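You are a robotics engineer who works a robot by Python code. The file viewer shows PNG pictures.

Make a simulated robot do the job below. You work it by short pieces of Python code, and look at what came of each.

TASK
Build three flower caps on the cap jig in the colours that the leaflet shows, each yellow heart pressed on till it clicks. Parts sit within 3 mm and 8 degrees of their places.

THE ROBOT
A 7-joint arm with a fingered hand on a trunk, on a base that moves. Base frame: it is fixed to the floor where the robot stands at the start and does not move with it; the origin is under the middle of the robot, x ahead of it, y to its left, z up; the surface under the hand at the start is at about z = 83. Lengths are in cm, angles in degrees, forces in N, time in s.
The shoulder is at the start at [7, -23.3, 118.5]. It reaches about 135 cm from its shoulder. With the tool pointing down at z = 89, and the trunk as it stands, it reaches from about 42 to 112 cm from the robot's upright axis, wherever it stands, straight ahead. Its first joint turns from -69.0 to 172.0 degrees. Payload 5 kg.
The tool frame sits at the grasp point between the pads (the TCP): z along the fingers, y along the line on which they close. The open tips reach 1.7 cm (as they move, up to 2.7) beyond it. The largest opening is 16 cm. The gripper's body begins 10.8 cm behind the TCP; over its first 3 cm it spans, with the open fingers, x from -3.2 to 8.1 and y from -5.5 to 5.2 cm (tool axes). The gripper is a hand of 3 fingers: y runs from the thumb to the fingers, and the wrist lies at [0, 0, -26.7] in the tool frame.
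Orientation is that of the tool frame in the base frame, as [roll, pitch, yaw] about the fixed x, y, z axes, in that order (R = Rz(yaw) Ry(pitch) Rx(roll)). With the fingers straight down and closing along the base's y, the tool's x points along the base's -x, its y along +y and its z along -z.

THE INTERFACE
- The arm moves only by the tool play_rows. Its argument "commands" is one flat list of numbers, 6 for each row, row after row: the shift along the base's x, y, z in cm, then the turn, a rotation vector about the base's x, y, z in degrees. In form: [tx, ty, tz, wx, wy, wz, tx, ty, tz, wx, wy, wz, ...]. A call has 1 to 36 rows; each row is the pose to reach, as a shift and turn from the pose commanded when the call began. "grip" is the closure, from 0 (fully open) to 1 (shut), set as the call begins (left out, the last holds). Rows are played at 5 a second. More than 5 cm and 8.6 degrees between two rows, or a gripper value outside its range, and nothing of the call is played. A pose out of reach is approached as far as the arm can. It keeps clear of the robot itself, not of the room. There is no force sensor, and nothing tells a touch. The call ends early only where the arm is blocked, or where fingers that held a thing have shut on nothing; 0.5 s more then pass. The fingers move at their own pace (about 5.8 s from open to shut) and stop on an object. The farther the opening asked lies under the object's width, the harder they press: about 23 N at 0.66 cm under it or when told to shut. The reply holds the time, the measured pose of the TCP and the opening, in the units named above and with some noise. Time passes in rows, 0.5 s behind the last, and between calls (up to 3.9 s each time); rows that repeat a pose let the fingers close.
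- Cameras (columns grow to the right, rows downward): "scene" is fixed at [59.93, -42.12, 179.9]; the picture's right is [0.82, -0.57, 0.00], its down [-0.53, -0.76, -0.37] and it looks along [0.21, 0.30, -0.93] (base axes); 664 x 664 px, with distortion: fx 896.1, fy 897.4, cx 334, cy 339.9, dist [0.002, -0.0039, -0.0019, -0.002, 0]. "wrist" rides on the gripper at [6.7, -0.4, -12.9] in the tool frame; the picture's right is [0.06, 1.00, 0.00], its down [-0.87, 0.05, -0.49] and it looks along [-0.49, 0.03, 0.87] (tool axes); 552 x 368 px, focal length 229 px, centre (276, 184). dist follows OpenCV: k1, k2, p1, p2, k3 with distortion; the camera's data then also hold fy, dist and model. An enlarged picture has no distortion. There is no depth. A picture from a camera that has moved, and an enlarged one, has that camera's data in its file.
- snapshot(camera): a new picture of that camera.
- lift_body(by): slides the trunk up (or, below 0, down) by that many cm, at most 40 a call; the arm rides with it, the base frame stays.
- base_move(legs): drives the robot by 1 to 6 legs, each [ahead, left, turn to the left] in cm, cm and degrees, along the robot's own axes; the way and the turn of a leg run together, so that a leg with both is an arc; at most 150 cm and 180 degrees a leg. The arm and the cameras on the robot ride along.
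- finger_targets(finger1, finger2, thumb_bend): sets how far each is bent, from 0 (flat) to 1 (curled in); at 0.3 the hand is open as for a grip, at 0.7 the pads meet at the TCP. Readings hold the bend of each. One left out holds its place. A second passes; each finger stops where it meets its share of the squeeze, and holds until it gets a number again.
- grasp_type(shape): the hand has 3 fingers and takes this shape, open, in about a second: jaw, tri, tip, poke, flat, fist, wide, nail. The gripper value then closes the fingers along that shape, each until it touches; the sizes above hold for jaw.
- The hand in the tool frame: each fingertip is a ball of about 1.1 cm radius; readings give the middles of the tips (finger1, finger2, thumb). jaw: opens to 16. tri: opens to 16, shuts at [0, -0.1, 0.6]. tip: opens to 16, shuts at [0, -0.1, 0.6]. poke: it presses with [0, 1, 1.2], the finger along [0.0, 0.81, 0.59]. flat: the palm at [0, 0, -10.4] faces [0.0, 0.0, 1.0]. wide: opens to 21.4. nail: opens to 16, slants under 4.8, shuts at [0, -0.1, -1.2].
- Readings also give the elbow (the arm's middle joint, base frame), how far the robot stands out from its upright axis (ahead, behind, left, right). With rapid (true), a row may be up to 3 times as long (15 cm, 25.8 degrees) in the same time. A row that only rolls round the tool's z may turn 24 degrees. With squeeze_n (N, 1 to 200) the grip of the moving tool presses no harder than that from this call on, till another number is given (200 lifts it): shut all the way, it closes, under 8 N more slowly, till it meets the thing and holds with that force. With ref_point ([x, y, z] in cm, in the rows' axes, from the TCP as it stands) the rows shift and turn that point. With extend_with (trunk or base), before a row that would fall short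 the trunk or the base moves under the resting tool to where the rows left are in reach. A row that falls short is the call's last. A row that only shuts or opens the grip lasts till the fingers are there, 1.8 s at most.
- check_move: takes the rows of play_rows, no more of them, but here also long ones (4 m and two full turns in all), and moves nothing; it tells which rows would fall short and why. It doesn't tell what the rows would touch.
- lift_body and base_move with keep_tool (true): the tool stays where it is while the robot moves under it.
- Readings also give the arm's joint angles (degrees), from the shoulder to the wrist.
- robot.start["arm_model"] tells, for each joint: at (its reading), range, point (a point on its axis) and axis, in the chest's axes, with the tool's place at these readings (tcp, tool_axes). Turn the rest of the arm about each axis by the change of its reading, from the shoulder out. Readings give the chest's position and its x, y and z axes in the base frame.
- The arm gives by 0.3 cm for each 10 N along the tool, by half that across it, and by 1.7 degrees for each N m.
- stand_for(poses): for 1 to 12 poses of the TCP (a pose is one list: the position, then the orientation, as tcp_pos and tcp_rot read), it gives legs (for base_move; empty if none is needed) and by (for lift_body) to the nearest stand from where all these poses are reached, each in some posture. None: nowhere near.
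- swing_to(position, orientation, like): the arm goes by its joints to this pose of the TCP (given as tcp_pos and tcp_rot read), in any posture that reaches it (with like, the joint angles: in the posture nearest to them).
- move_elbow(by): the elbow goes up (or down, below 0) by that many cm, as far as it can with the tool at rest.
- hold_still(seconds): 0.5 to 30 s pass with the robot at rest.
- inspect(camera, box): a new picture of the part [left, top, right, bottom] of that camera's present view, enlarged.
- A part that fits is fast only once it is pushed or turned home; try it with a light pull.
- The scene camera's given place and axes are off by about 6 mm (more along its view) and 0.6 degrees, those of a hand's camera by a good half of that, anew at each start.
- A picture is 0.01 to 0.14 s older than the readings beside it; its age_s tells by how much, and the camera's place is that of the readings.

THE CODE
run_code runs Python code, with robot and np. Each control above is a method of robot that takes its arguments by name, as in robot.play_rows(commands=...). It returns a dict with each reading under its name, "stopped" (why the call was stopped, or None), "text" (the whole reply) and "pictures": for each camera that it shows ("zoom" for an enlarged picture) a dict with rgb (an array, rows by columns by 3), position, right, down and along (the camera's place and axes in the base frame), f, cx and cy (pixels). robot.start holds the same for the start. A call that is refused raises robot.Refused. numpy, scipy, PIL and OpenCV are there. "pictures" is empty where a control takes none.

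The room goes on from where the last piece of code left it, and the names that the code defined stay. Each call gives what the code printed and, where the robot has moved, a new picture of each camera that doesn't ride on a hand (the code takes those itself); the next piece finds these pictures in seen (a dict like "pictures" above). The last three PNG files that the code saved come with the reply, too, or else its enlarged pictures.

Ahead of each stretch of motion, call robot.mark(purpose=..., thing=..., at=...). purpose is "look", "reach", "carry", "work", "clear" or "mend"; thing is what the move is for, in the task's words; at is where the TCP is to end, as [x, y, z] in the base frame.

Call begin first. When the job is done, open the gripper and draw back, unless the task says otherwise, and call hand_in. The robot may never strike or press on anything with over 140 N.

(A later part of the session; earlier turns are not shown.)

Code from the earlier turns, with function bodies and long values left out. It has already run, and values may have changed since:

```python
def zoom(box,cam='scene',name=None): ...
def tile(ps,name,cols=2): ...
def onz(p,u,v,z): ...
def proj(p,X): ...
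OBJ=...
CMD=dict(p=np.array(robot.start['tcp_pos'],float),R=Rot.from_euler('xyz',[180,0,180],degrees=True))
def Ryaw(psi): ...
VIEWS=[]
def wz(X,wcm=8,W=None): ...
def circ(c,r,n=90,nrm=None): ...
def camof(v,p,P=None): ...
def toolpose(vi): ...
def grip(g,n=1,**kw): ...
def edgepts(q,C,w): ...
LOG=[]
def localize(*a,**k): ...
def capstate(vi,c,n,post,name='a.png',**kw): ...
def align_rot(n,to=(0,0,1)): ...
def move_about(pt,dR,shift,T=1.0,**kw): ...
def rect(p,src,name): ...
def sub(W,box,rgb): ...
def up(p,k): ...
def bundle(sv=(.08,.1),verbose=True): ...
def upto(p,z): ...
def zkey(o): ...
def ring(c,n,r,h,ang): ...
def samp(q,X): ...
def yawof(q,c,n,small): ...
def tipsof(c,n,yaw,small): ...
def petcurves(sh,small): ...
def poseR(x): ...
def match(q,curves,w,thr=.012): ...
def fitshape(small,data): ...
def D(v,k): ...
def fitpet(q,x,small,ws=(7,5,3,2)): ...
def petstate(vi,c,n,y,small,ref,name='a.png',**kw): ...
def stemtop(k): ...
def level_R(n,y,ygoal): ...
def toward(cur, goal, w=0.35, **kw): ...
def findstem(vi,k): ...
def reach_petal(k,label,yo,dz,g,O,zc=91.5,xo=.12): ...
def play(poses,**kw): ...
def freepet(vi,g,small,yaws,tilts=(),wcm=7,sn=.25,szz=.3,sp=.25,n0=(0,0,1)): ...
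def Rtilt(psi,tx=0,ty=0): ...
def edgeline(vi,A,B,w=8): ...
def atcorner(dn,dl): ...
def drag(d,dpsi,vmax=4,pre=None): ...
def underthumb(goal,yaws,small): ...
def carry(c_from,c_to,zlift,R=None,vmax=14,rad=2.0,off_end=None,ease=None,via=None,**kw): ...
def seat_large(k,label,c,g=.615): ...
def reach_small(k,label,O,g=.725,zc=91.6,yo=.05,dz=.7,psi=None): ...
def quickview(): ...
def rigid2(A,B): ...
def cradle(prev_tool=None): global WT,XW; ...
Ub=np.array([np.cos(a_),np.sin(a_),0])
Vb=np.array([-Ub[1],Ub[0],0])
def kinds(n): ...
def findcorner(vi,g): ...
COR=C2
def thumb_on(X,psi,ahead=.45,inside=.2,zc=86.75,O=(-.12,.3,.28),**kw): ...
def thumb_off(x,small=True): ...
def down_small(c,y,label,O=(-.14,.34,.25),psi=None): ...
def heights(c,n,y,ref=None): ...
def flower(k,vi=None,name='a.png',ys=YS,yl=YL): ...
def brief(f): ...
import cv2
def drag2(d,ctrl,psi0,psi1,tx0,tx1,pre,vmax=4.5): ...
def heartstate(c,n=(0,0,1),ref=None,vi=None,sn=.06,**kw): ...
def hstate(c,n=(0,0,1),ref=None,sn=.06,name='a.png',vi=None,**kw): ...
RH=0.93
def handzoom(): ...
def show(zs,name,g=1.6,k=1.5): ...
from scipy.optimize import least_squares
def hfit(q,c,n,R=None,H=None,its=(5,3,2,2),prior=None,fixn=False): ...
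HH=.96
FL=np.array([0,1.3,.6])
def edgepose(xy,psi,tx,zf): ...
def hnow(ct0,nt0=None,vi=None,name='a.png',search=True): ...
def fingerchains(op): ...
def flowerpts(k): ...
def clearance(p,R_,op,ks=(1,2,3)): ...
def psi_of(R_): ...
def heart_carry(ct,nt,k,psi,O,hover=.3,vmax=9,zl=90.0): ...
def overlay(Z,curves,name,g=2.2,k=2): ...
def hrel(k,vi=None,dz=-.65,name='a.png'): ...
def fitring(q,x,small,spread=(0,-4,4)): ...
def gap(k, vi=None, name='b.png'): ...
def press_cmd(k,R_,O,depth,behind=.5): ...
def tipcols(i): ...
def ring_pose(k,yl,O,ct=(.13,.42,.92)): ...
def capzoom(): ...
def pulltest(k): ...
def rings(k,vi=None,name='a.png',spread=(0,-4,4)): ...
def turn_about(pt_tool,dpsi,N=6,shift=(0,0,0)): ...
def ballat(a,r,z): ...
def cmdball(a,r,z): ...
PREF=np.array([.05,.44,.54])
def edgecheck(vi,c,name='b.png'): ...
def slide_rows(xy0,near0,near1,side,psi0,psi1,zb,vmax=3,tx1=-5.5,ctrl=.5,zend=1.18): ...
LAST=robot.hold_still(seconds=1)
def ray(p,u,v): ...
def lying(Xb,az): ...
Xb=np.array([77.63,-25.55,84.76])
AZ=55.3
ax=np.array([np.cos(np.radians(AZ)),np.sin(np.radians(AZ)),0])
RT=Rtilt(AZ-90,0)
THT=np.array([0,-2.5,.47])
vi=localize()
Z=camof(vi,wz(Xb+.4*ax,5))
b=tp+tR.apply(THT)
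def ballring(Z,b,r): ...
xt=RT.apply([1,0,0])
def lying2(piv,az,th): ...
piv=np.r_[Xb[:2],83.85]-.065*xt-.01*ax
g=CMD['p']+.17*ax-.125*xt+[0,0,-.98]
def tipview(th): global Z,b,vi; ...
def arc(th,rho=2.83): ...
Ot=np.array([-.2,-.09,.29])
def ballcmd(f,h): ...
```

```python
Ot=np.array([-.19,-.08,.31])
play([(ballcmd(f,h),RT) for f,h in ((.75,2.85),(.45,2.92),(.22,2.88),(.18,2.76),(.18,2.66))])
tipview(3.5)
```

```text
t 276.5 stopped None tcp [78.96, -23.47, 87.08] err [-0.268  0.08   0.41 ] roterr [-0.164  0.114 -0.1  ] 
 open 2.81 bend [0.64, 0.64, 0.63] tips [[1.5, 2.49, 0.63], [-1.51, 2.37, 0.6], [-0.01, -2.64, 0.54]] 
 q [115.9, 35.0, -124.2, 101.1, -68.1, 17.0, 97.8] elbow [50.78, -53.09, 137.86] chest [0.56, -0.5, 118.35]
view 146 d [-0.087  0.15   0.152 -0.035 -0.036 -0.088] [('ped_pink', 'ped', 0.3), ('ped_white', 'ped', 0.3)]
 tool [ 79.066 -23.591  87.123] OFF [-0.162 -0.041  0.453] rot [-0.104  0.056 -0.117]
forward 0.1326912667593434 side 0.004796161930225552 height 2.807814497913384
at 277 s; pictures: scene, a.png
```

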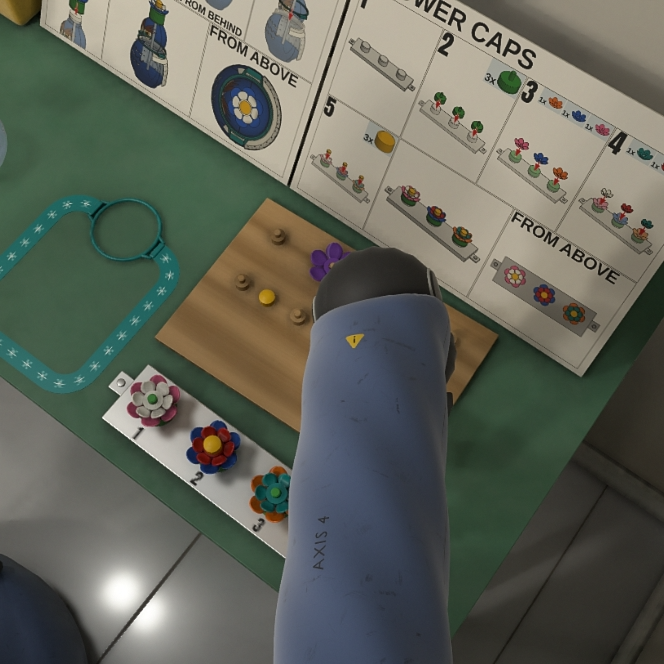

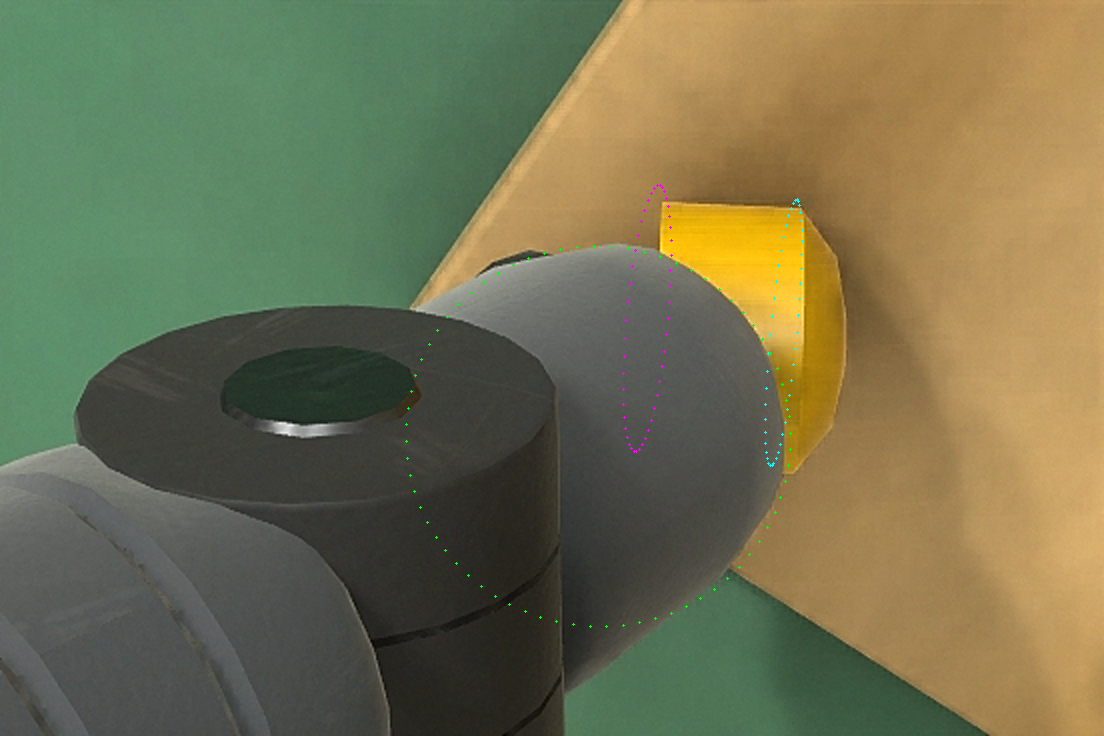

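```python
piv2=piv+.01*ax-.075*xt
overlay(Z,lying2(piv2,55.5,-1.5),'b.png',1.9,2)
piv=piv+.01*ax-.05*xt
play([(ballcmd(*arc(t,2.68)),RT) for t in (6,10,15,19,21)])
tipview(17)
```

```text
t 278.0 stopped None tcp [78.65, -23.91, 87.05] err [-0.319  0.102  0.445] roterr [-0.189  0.253 -0.1  ] 
 open 2.53 bend [0.64, 0.64, 0.64] tips [[1.5, 2.49, 0.63], [-1.51, 2.37, 0.6], [0.01, -2.37, 0.44]] 
 q [115.9, 35.5, -124.2, 101.4, -68.2, 16.7, 97.7] elbow [50.67, -53.32, 137.19] chest [0.54, -0.48, 118.35]
view 147 d [-0.167  0.127  0.122 -0.054 -0.037 -0.057] [('ped_pink', 'ped', 0.3), ('ped_white', 'ped', 0.4)]
 tool [ 78.807 -23.992  86.934] OFF [-0.162  0.02   0.329] rot [-0.096  0.085 -0.14 ]
forward 0.620067637375168 side 0.04021831731331574 height 2.619738273064712
at 278 s; pictures: scene, b.png, a.png
```

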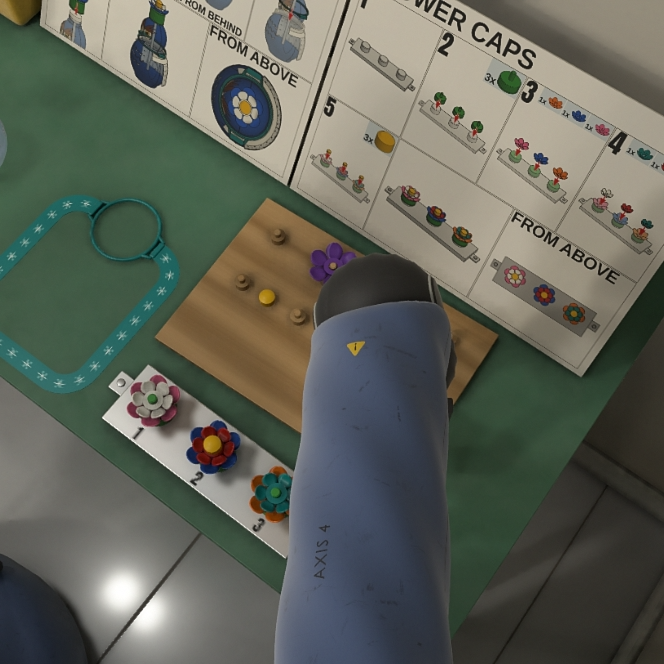

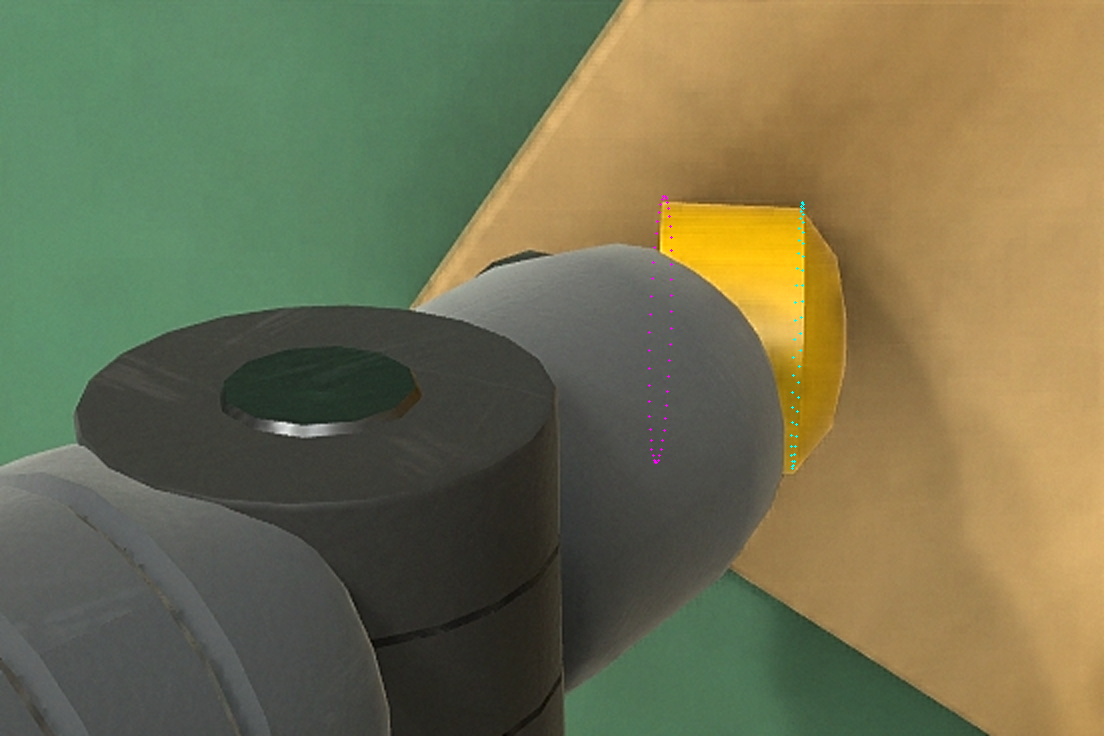

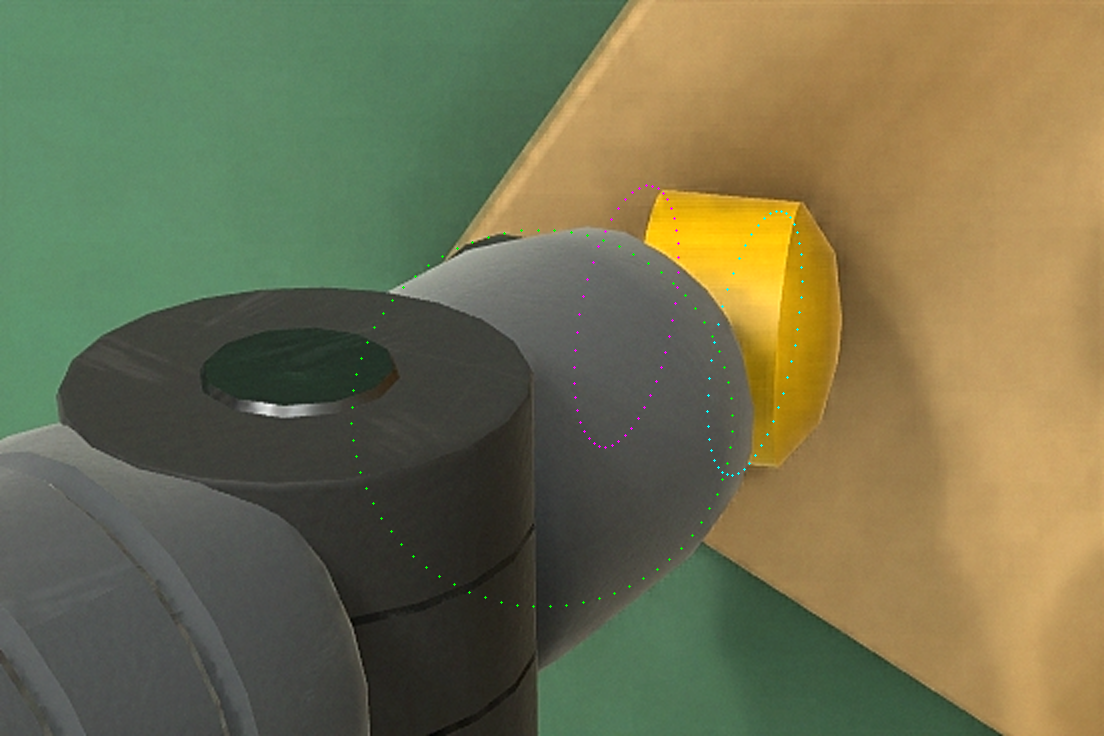

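```python
THT[1]=-2.45;piv=piv+.03*ax+.03*xt
Ot=np.array([-.18,-.04,.34])
play([(ballcmd(f,h),RT) for f,h in ((.55,2.85),(.5,3.25),(.2,3.5),(-.2,3.5),(-.4,3.35),(-.4,3.12),(-.4,2.98),(-.4,2.92))])
tipview(3.5)
```

```text
t 279.7 stopped None tcp [79.14, -23.06, 87.26] err [-0.379  0.131  0.36 ] roterr [-0.107  0.196 -0.1  ] 
 open 2.78 bend [0.64, 0.64, 0.63] tips [[1.5, 2.49, 0.63], [-1.51, 2.37, 0.6], [0.01, -2.47, 0.46]] 
 q [116.1, 34.4, -124.4, 100.7, -67.8, 17.3, 97.9] elbow [50.93, -52.43, 137.65] chest [0.5, -0.43, 118.55]
view 148 d [ 0.033  0.138 -0.017 -0.033  0.034 -0.037] [('ped_pink', 'ped', 0.3), ('ped_white', 'ped', 0.3)]
 tool [ 79.396 -23.204  87.346] OFF [-0.123 -0.014  0.446] rot [ 0.001  0.075 -0.094]
forward -0.4534109711669684 side -0.027160814048662055 height 3.027514864675908
at 280 s; pictures: scene, a.png
```

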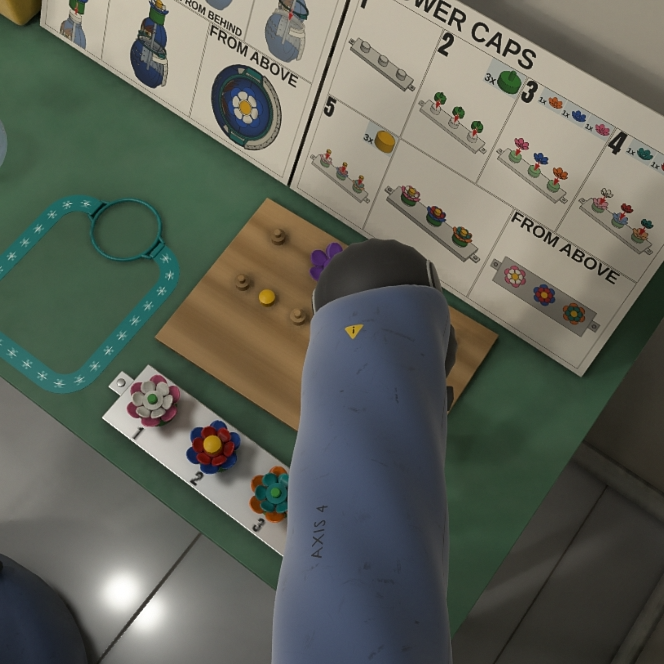

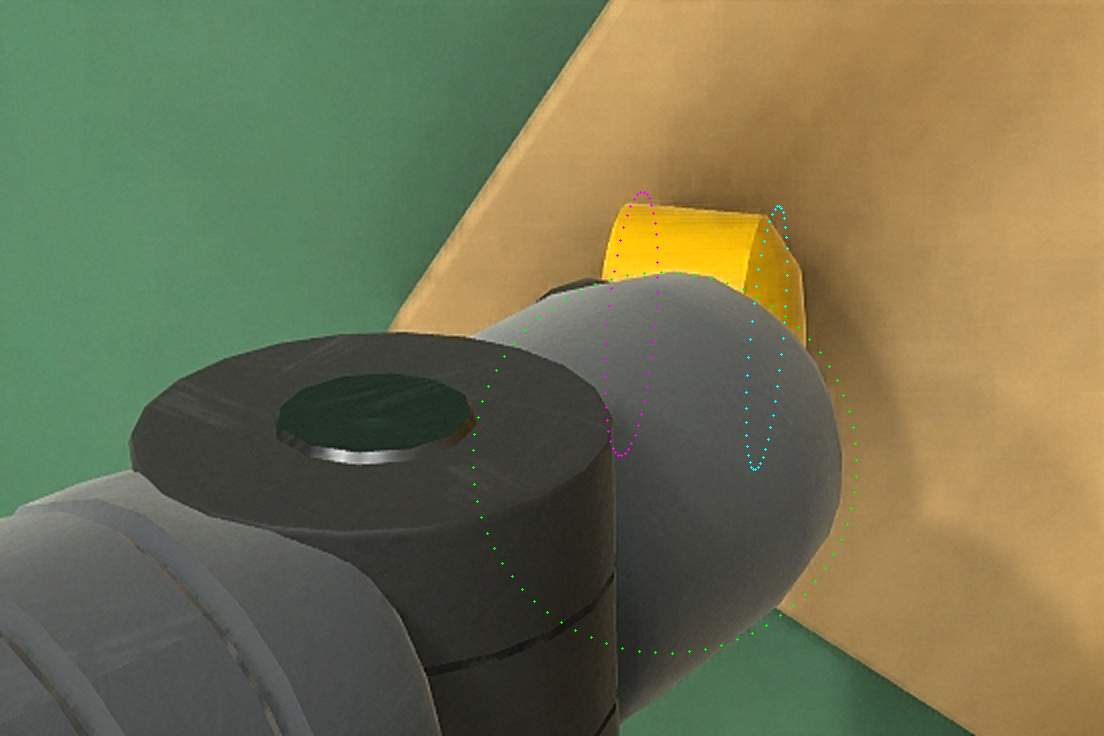

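```python
W0=camof(vi,VIEWS[vi]['W']);ROT0=toolpose(vi)[1];TP0=toolpose(vi)[0]
TPTS=[OBJ['ped_white'],OBJ['ped_pink'],OBJ['ped_blue'],np.array([68.4,-26.9,83.6]),COR+[0,0,83.85]+3*Ub-27*Vb,COR+[0,0,83.85]+4*Ub-21*Vb,COR+[0,0,83.85]+4.5*Ub-31.5*Vb]
def grabs(boxes): return [zoom(bx,'wrist') for bx in boxes]
BOX=[]
for X_ in TPTS:
    u,v=proj(W0,X_[None])[0]
    if 10<u<542 and 5<v<360:
        u=int(np.clip(u,46,506));v=int(np.clip(v,30,337));BOX.append([u-46,v-30,u+46,v+31])
REFZ=grabs(BOX);tile(REFZ,'a.png',3);print(BOX)
```

```text
[[394, 97, 486, 158], [455, 149, 547, 210], [369, 211, 461, 272], [94, 12, 186, 73], [247, 90, 339, 151], [319, 24, 411, 85], [227, 145, 319, 206]]
at 280 s; pictures: a.png
```

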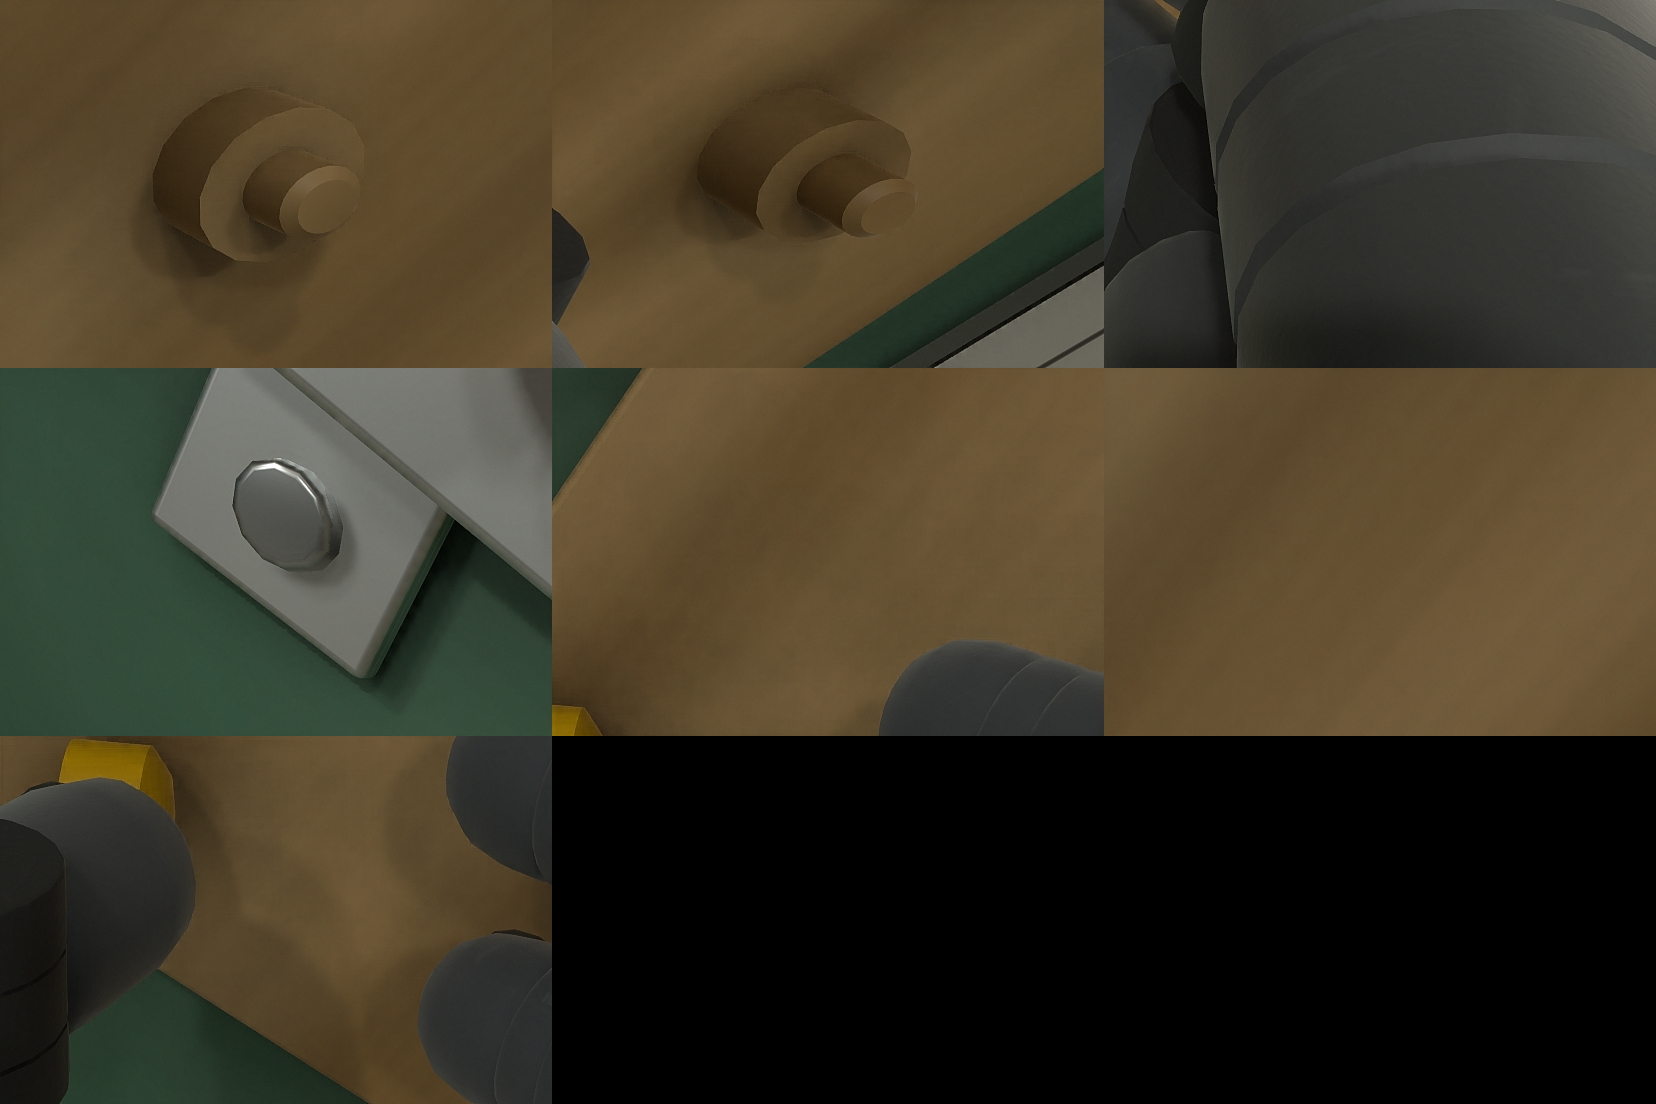

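```python
def gray(W): 
    g=np.array(W['rgb']).astype(np.float32);g=cv2.resize(g,None,fx=4,fy=4,interpolation=cv2.INTER_CUBIC).mean(2);return g-cv2.GaussianBlur(g,(0,0),14)
G0=gray(W0);FEAT=[]
for (u,v),zz in (((142,36),83.7),((154,60),83.35),((437,126),84.8),((498,176),84.8)):
    FEAT.append((u,v,onz(W0,u,v,zz)))
def relpos(W,guess):
    G=gray(W);obs=[]
    for u,v,X_ in FEAT:
        pu,pv=proj(W0,(X_-guess)[None])[0];pu,pv=int(round(pu)),int(round(pv));h=14;s=7
        if pv-h-s<0 or pu+h+s>551: continue
        r=cv2.matchTemplate(G[(pv-h-s)*4:(pv+h+s)*4,(pu-h-s)*4:(pu+h+s)*4],G0[(v-h)*4:(v+h)*4,(u-h)*4:(u+h)*4],cv2.TM_CCOEFF_NORMED)
        _,m,_,(i,j)=cv2.minMaxLoc(r)
        if not(0<i<r.shape[1]-1 and 0<j<r.shape[0]-1): continue
        di=.5*(r[j,i-1]-r[j,i+1])/(r[j,i-1]-2*r[j,i]+r[j,i+1]);dj=.5*(r[j-1,i]-r[j+1,i])/(r[j-1,i]-2*r[j,i]+r[j+1,i])
        obs.append((X_,np.array([pu-s+(i+di)/4,pv-s+(j+dj)/4])))
    so=least_squares(lambda d:np.concatenate([proj(W0,(X_-d)[None])[0]-uv for X_,uv in obs]),guess)
    return so.x,np.sqrt(np.mean(so.fun**2)),len(obs)
pivL=piv-.1*ax-.075*xt
for i in range(143,149):
    d,rms,nn=relpos(VIEWS[i]['W'],toolpose(i)[0]-TP0);b_=TP0+d+ROT0.apply([0,-2.55,.47])-pivL
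    cm=[l for l in LOG if l['vi']==i][0]['cmd']
    print(i,'fwd %.2f side %.2f height %.2f'%(-b_@ax,b_@xt,b_[2]),'OFF',np.round(TP0+d-cm,2),round(rms,2),nn)
```

```text
143 fwd 0.34 side 0.27 height 3.89 OFF [-0.29 -0.05  0.37] 0.14 4
144 fwd 0.13 side 0.00 height 2.77 OFF [-0.15 -0.1   0.23] 0.15 4
145 fwd 0.75 side 0.11 height 2.76 OFF [-0.17 -0.04  0.34] 0.13 4
146 fwd 0.05 side 0.09 height 2.76 OFF [-0.15 -0.04  0.41] 0.07 4
147 fwd 0.54 side 0.08 height 2.59 OFF [-0.17  0.01  0.3 ] 0.15 4
148 fwd -0.45 side 0.05 height 3.03 OFF [-0.12 -0.01  0.45] 0.0 4
at 280 s; pictures: none, as the robot has not moved
```

```python
def camL(p,d):
    # a zoom of the present view, placed by the tracked shift
    Wn=VIEWS[-1]['W'] if isinstance(VIEWS,list) else VIEWS[len(VIEWS)-1]['W']
    A=np.array([W0['right'],W0['down'],W0['along']]).T@np.array([Wn['right'],Wn['down'],Wn['along']])
    o=dict(p);o['position']=np.array(W0['position'])+d
    for k in ('right','down','along'): o[k]=A@np.array(p[k])
    return o
def tipview(th,df=0,az=54):
    global vi,b,Z,dL
    vi=localize();dL,rms,nn=relpos(VIEWS[vi]['W'],toolpose(vi)[0]-TP0)
    Z=camL(wz(pivL+[0,0,1.2]-.5*ax,5),dL);b=TP0+dL+ROT0.apply([0,-2.55,.47])
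    overlay(Z,lying2(pivL-df*ax,az,th)+[(ballring(Z,b,1.2),(0,255,0))],'a.png',1.9,2)
    print('forward',-(b-pivL)@ax,'side',(b-pivL)@xt,'height',b[2]-pivL[2],'OFF',TP0+dL-CMD['p'],rms,nn)
pS=CMD['p'].copy()
play([(pS-f*ax-[0,0,h],RT) for f,h in ((.02,.06),(.12,.08),(.27,.1),(.42,.12),(.5,.13))])
tipview(17)
```

```text
t 281.1 stopped None tcp [79.02, -23.46, 87.37] err [-0.215  0.142  0.6  ] roterr [-0.272  0.31   0.   ] 
 open 2.76 bend [0.64, 0.64, 0.63] tips [[1.5, 2.49, 0.63], [-1.51, 2.37, 0.6], [0.01, -2.54, 0.51]] 
 q [116.1, 34.7, -124.4, 100.9, -68.1, 17.2, 97.9] elbow [50.86, -52.97, 137.77] chest [0.46, -0.43, 118.54]
view 149 d [-0.061  0.077  0.013 -0.066  0.03   0.   ] [('ped_pink', 'ped', 0.3), ('ped_white', 'ped', 0.3)]
 tool [ 79.07  -23.569  87.348] OFF [-0.164  0.032  0.578] rot [-0.259  0.254 -0.153]
forward 0.03336847495189441 side 0.08524799723656686 height 2.931686419944029 OFF [-0.146  0.018  0.48 ] 0.1495905155400536 4
at 281 s; pictures: scene, a.png
```

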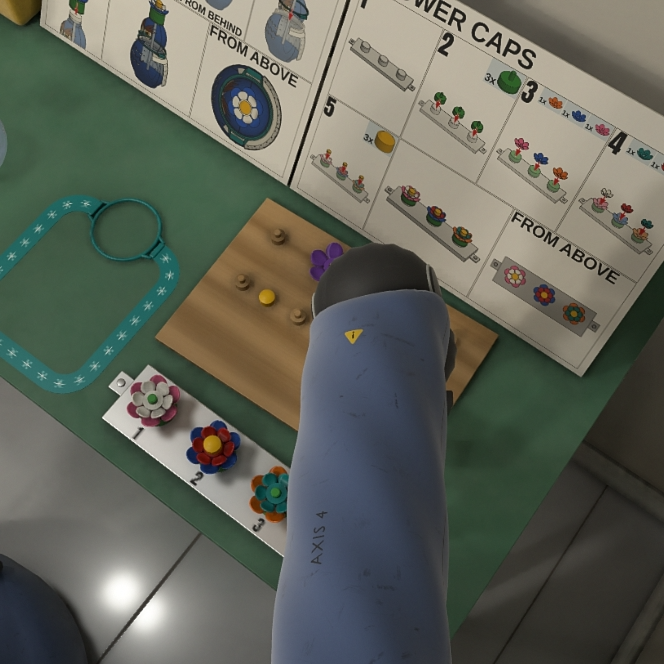

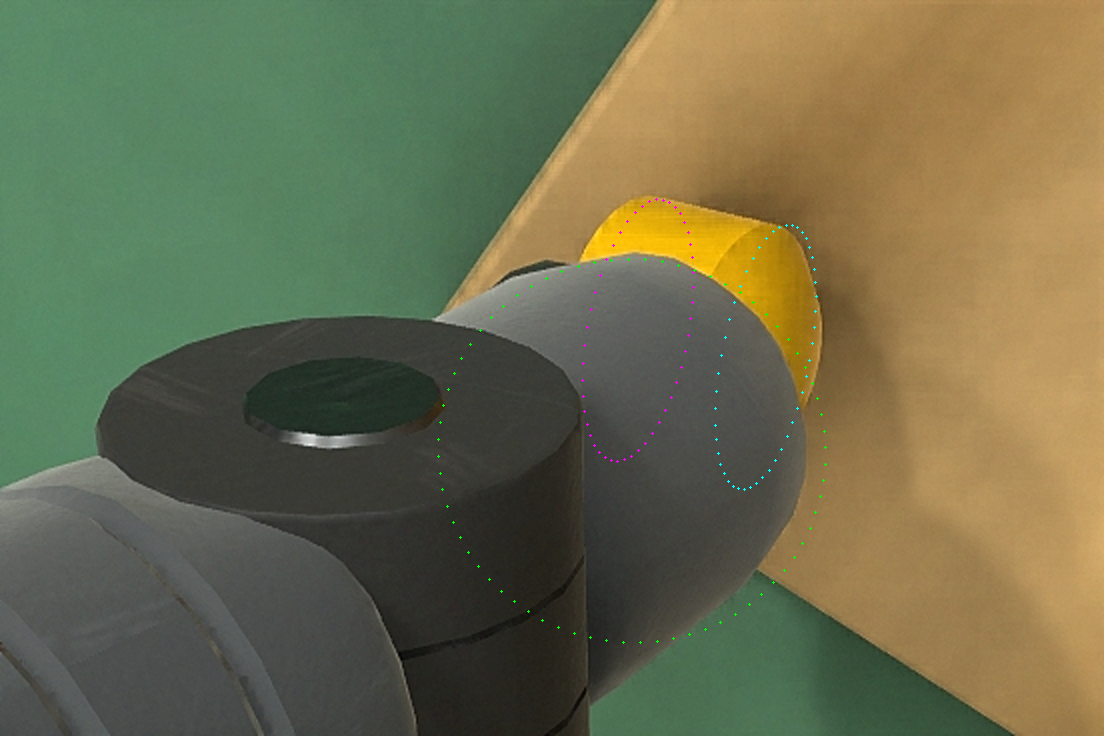

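```python
piv=pivL.copy();THT[1]=-2.6;Ot=np.array([-.15,-.01,.31])
print((CMD['p']+Ot+RT.apply(THT)-piv)@np.array([-ax,xt,[0,0,1]]).T)
pol=lambda ph,r:(r*np.sin(np.radians(ph)),r*np.cos(np.radians(ph)))
play([(ballcmd(*pol(ph,r))+.03*xt,RT) for ph,r in ((4,2.77),(9,2.78),(15,2.78),(21,2.78),(26,2.8),(30,2.83),(32,2.86))])
tipview(47)
```

```text
[0.108 0.067 2.76 ]
t 283.2 stopped None tcp [77.98, -24.76, 86.77] err [-0.484  0.02   0.335] roterr [-0.05   0.278 -0.1  ] 
 open 2.77 bend [0.64, 0.64, 0.63] tips [[1.5, 2.49, 0.63], [-1.51, 2.37, 0.6], [0.01, -2.54, 0.51]] 
 q [116.1, 36.5, -124.6, 102.5, -67.9, 16.2, 97.5] elbow [50.14, -54.39, 137.07] chest [0.53, -0.45, 118.54]
view 150 d [-0.15   0.117 -0.01  -0.064 -0.044  0.146] [('ped_pink', 'ped', 0.3), ('ped_white', 'ped', 0.3)]
 tool [ 78.178 -24.933  86.699] OFF [-0.286 -0.153  0.263] rot [ 0.039  0.058 -0.177]
forward 1.593536131076099 side 0.039953335827105696 height 2.3117287842143526 OFF [-0.227 -0.112  0.194] 0.320515919225512 3
at 283 s; pictures: scene, a.png
```

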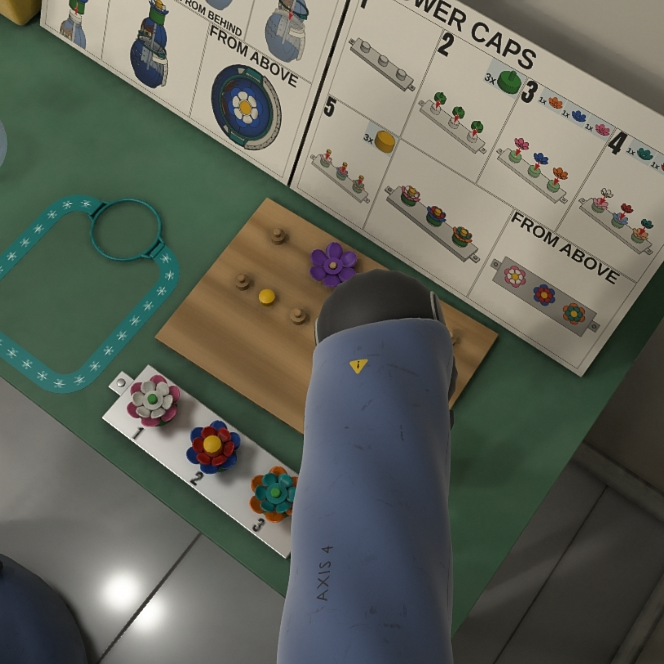

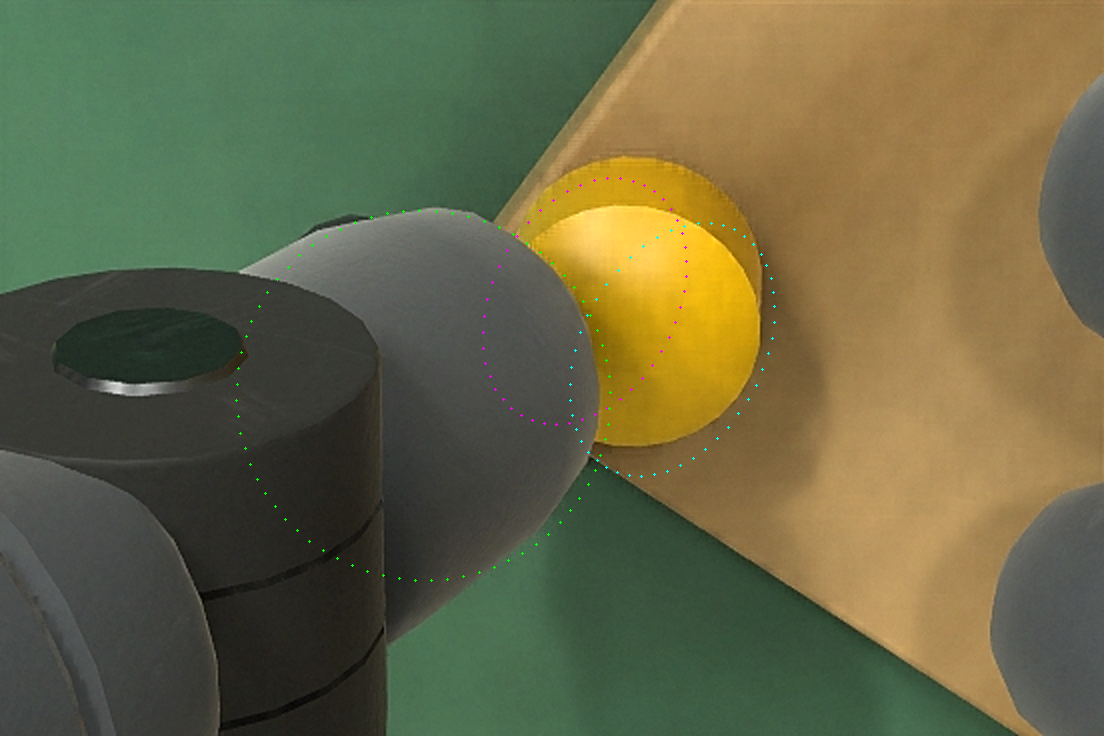

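```python
tp,tR=toolpose(vi);c0=onz(camof(vi,wz(pivL+[0,0,1.2]-.5*ax,5)),627/2,326/2,84.78)
Zh=camof(vi,wz(c0,6));c,n,E,rms,sd=hfit(Zh,c0,[0,0,1],its=(9,7,5,3,2,2));ct=tR.inv().apply(c-tp)
print(c,n,len(E),rms,'tool',ct,'near',(c-COR)@Ub,'right',33.07+(c-COR)@Vb)
zb=c[2]-HH
overlay(Zh,[(np.array([COR+[0,0,zb]-t*Vb for t in np.arange(27,33.1,.25)]),(255,0,255)),(np.array([COR+[0,0,zb]-33.07*Vb+t*Ub for t in np.arange(0,5,.25)]),(255,0,255)),(circ(c,RH,40),(0,255,255))],'a.png',1.8)
print('board CMD z',CMD['p'][2]-ct[2]-HH)
```

```text
[ 77.513 -26.065  84.749] [-0.001  0.     1.   ] 262 0.16824794873459498 tool [-0.104 -1.309  1.95 ] near 0.9825434168252636 right 1.349461147538367
board CMD z 83.52562855455761
at 283 s; pictures: a.png
```

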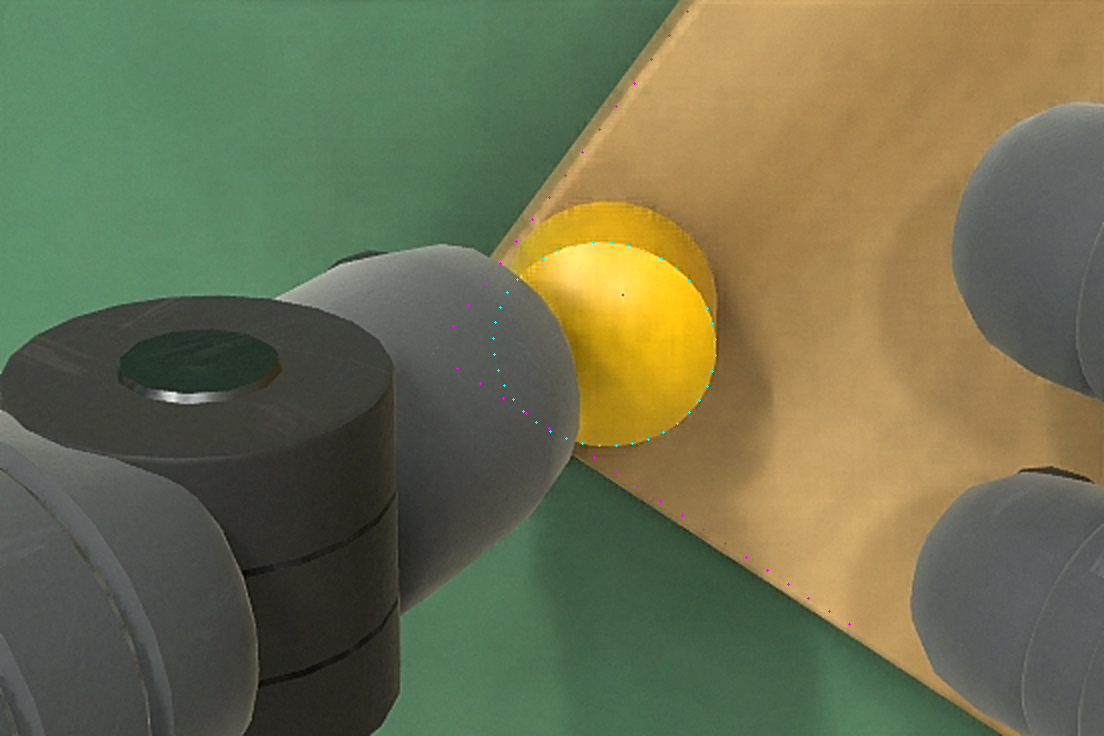

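```python
O=np.array([-.18,-.04,.33]);ZB=83.46
xy=c-O-.22*Ryaw(-45).apply([0,1,0])
cur=CMD['p']+CMD['R'].apply(PREF);zf0=(CMD['p']+CMD['R'].apply(FL))[2];P=[]
for k,u in ((.12,0),(.4,.05),(.7,.2),(.9,.45),(1,.72),(1,.92),(1,1)):
    P.append(edgepose(cur+(xy-cur)*k,AZ-90+(-45-AZ+90)*k,-10.3*u,zf0+(ZB+1.16-zf0)*u))
for p,R_ in P:
    o=[p+O+R_.apply(f)-c for f in ([0,-2.55,.47],[1.5,2.45,.6],[-1.5,2.4,.6])];print([round(float(np.hypot(np.hypot(*v[:2])-RH,max(v[2],0))),2) for v in o])
robot.mark(purpose='reach',thing='yellow heart',at=list(map(float,P[-1][0]+O)))
play(P)
c,n,ct,nt=hnow([.05,.66,.62])
```

```text
[1.6, 3.37, 3.26]
[1.77, 2.87, 2.74]
[2.02, 2.3, 2.2]
[2.18, 1.84, 1.81]
[2.27, 1.53, 1.55]
[2.25, 1.44, 1.47]
[2.24, 1.42, 1.44]
t 284.9 stopped None tcp [76.86, -26.52, 85.35] err [-0.338  0.07   0.372] roterr [-0.142  0.141  0.2  ] 
 open 2.8 bend [0.64, 0.64, 0.63] tips [[1.5, 2.49, 0.63], [-1.51, 2.37, 0.6], [0.01, -2.54, 0.51]] 
 q [115.3, 45.8, -123.3, 109.3, -60.8, 8.5, 107.0] elbow [45.43, -61.18, 134.03] chest [0.55, -0.6, 118.48]
view 151 d [-0.072  0.156  0.133 -0.06  -0.029  0.015] [('ped_blue', 'ped', 0.4), ('ped_white', 'ped', 0.3)]
 tool [ 77.021 -26.682  85.331] OFF [-0.178 -0.092  0.353] rot [-0.078  0.028  0.039]
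heart top [ 77.54  -26.036  84.776] axis [-0.001 -0.     1.   ] 339 0.23 | in tool [0.089 0.713 0.693] [-0.     0.177 -0.984] near 1.02
 h [ 0.405  0.384 -0.335] radial [2.235 2.266 3.246] bottom [ 77.541 -26.036  83.816]
at 285 s; pictures: scene, a.png
```

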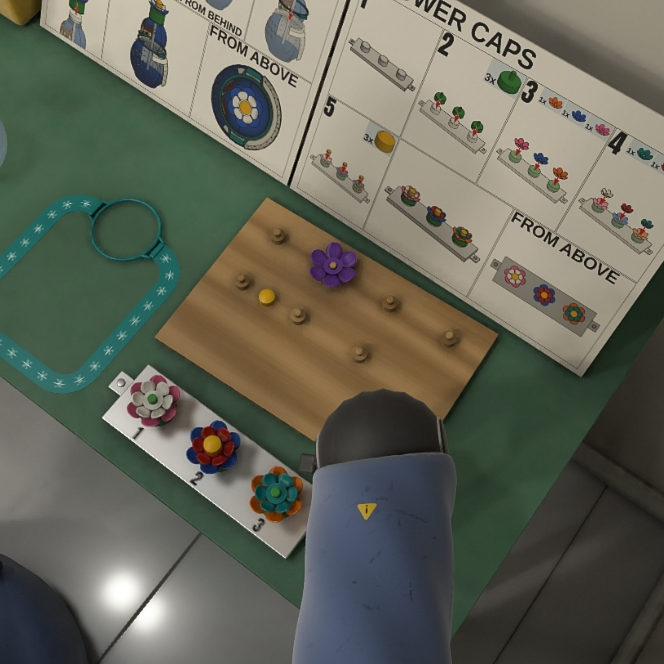

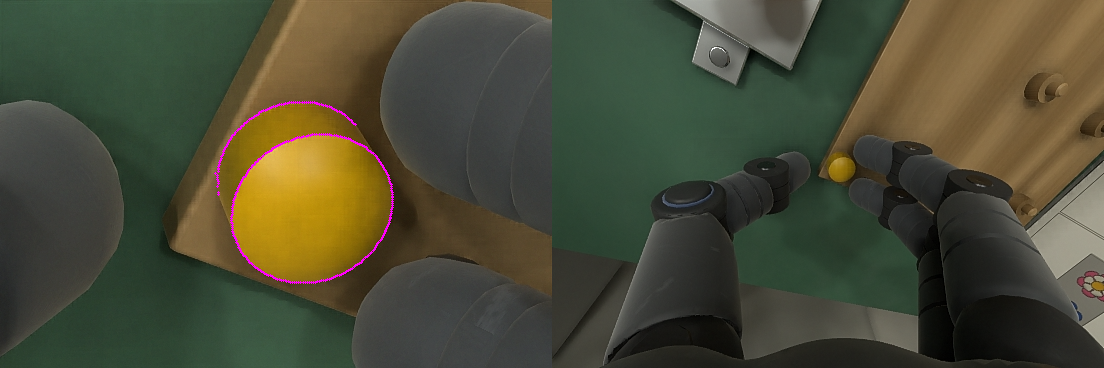

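```python
play([edgepose(xy,-45,-11,ZB+1.14)]*2,grip=.97,squeeze_n=2.5)
if LAST['opening']>1.15: grip(.97)
c,n,ct,nt=hnow([.05,.46,.62])
```

```text
t 285.8 stopped None tcp [76.96, -26.45, 85.36] err [-0.235  0.144  0.419] roterr [ 0.    -0.141  0.1  ] 
 open 1.53 bend [0.67, 0.67, 0.66] tips [[1.49, 1.67, 0.72], [-1.49, 1.69, 0.58], [0.04, -1.72, 0.49]] 
 q [115.1, 46.4, -123.1, 109.8, -60.2, 7.8, 106.9] elbow [45.04, -62.0, 134.03] chest [0.55, -0.51, 118.36]
t 286.2 stopped None tcp [76.98, -26.44, 85.37] err [-0.215  0.154  0.429] roterr [ 0.    -0.141  0.2  ] 
 open 1.41 bend [0.67, 0.67, 0.67] tips [[1.49, 1.67, 0.72], [-1.49, 1.69, 0.58], [0.04, -1.72, 0.49]] 
 q [115.1, 46.4, -123.1, 109.8, -60.1, 7.7, 106.9] elbow [45.04, -62.0, 134.03] chest [0.53, -0.52, 118.36]
view 152 d [-0.108  0.013  0.068 -0.046 -0.016 -0.046] [('ped_blue', 'ped', 0.4), ('ped_white', 'ped', 0.3)]
 tool [ 77.056 -26.59   85.332] OFF [-0.138  0.004  0.391] rot [-0.017 -0.244  0.132]
heart top [ 77.394 -26.173  84.813] axis [0.001 0.001 1.   ] 260 0.17 | in tool [0.057 0.423 0.613] [-0.003  0.195 -0.981] near 0.83
 h [ 0.251  0.265 -0.258] radial [1.891 1.99  2.135] bottom [ 77.393 -26.173  83.853]
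at 287 s; pictures: scene, a.png
```

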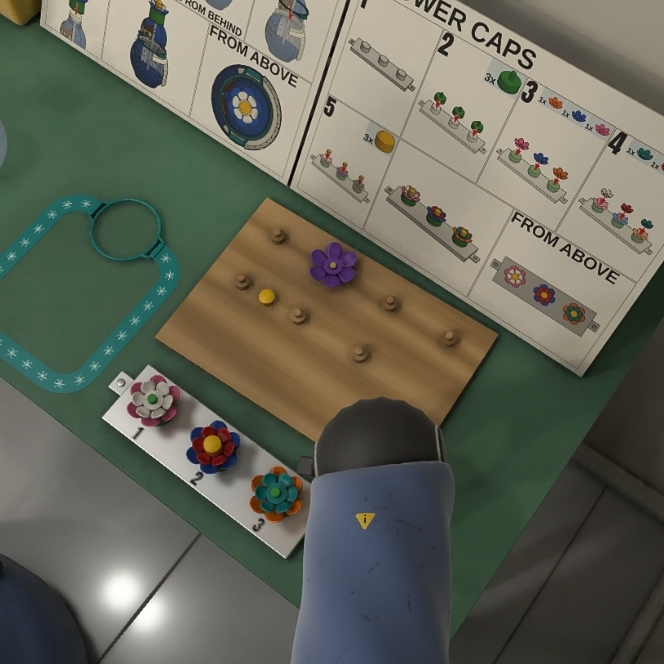

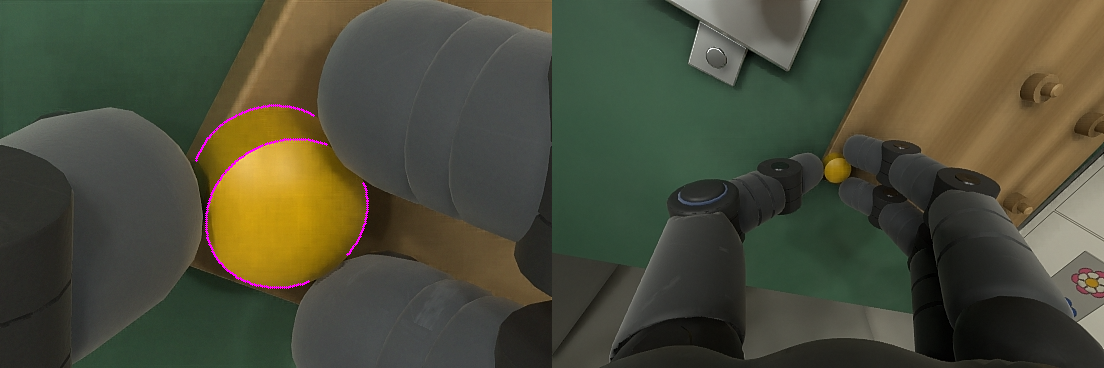

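```python
play([edgepose(xy,-45,-11,ZB+1.21)]*2)
c,n,ct,nt=hnow(ct,nt)
```

```text
t 289.7 stopped None tcp [77.02, -26.6, 85.28] err [-0.175 -0.006  0.269] roterr [-0.071 -0.071 -0.   ] 
 open 1.43 bend [0.67, 0.67, 0.67] tips [[1.51, 1.59, 0.59], [-1.49, 1.69, 0.58], [0.04, -1.72, 0.49]] 
 q [115.2, 46.4, -123.1, 109.8, -60.3, 7.7, 106.9] elbow [45.04, -62.0, 134.03] chest [0.55, -0.54, 118.36]
view 153 d [-0.068  0.096  0.01  -0.018 -0.009  0.077] [('ped_blue', 'ped', 0.4), ('ped_white', 'ped', 0.3)]
 tool [ 77.02  -26.69   85.344] OFF [-0.174 -0.096  0.333] rot [-0.192 -0.204  0.05 ]
heart top [ 77.358 -26.304  84.818] axis [0.001 0.003 1.   ] 250 0.27 | in tool [0.037 0.402 0.614] [-0.004  0.194 -0.981] near 0.75
 h [ 0.238  0.269 -0.251] radial [1.87  1.987 2.113] bottom [ 77.356 -26.306  83.858]
at 291 s; pictures: scene, a.png
```

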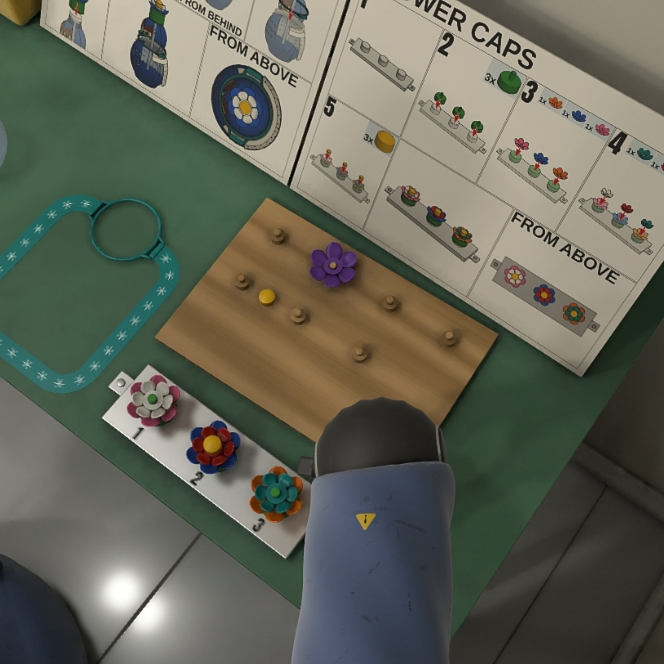

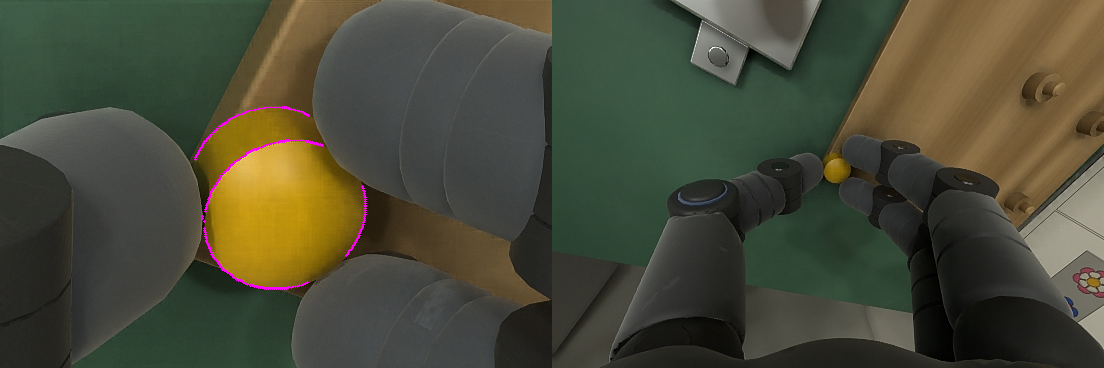

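```python
grip(.975,squeeze_n=3.5)
c,n,ct,nt=hnow(ct,nt)
```

```text
t 293.3 stopped None tcp [77.02, -26.58, 85.31] err [-0.175  0.014  0.299] roterr [-0.071 -0.071 -0.   ] 
 open 1.12 bend [0.68, 0.67, 0.67] tips [[1.51, 1.59, 0.59], [-1.46, 1.63, 0.59], [-0.04, -1.64, 0.43]] 
 q [115.2, 46.4, -123.1, 109.8, -60.3, 7.7, 106.9] elbow [45.04, -62.0, 134.03] chest [0.55, -0.53, 118.36]
view 154 d [-0.053  0.095  0.021 -0.029 -0.006  0.06 ] [('ped_blue', 'ped', 0.4), ('ped_white', 'ped', 0.3)]
 tool [ 77.038 -26.668  85.368] OFF [-0.156 -0.074  0.357] rot [-0.186 -0.222  0.055]
heart top [ 77.39  -26.27   84.829] axis [0.01  0.006 1.   ] 218 0.33 | in tool [0.035 0.417 0.631] [-0.008  0.203 -0.979] near 0.78
 h [ 0.256  0.288 -0.24 ] radial [1.859 1.935 2.052] bottom [ 77.38  -26.276  83.869]
at 293 s; pictures: scene, a.png
```

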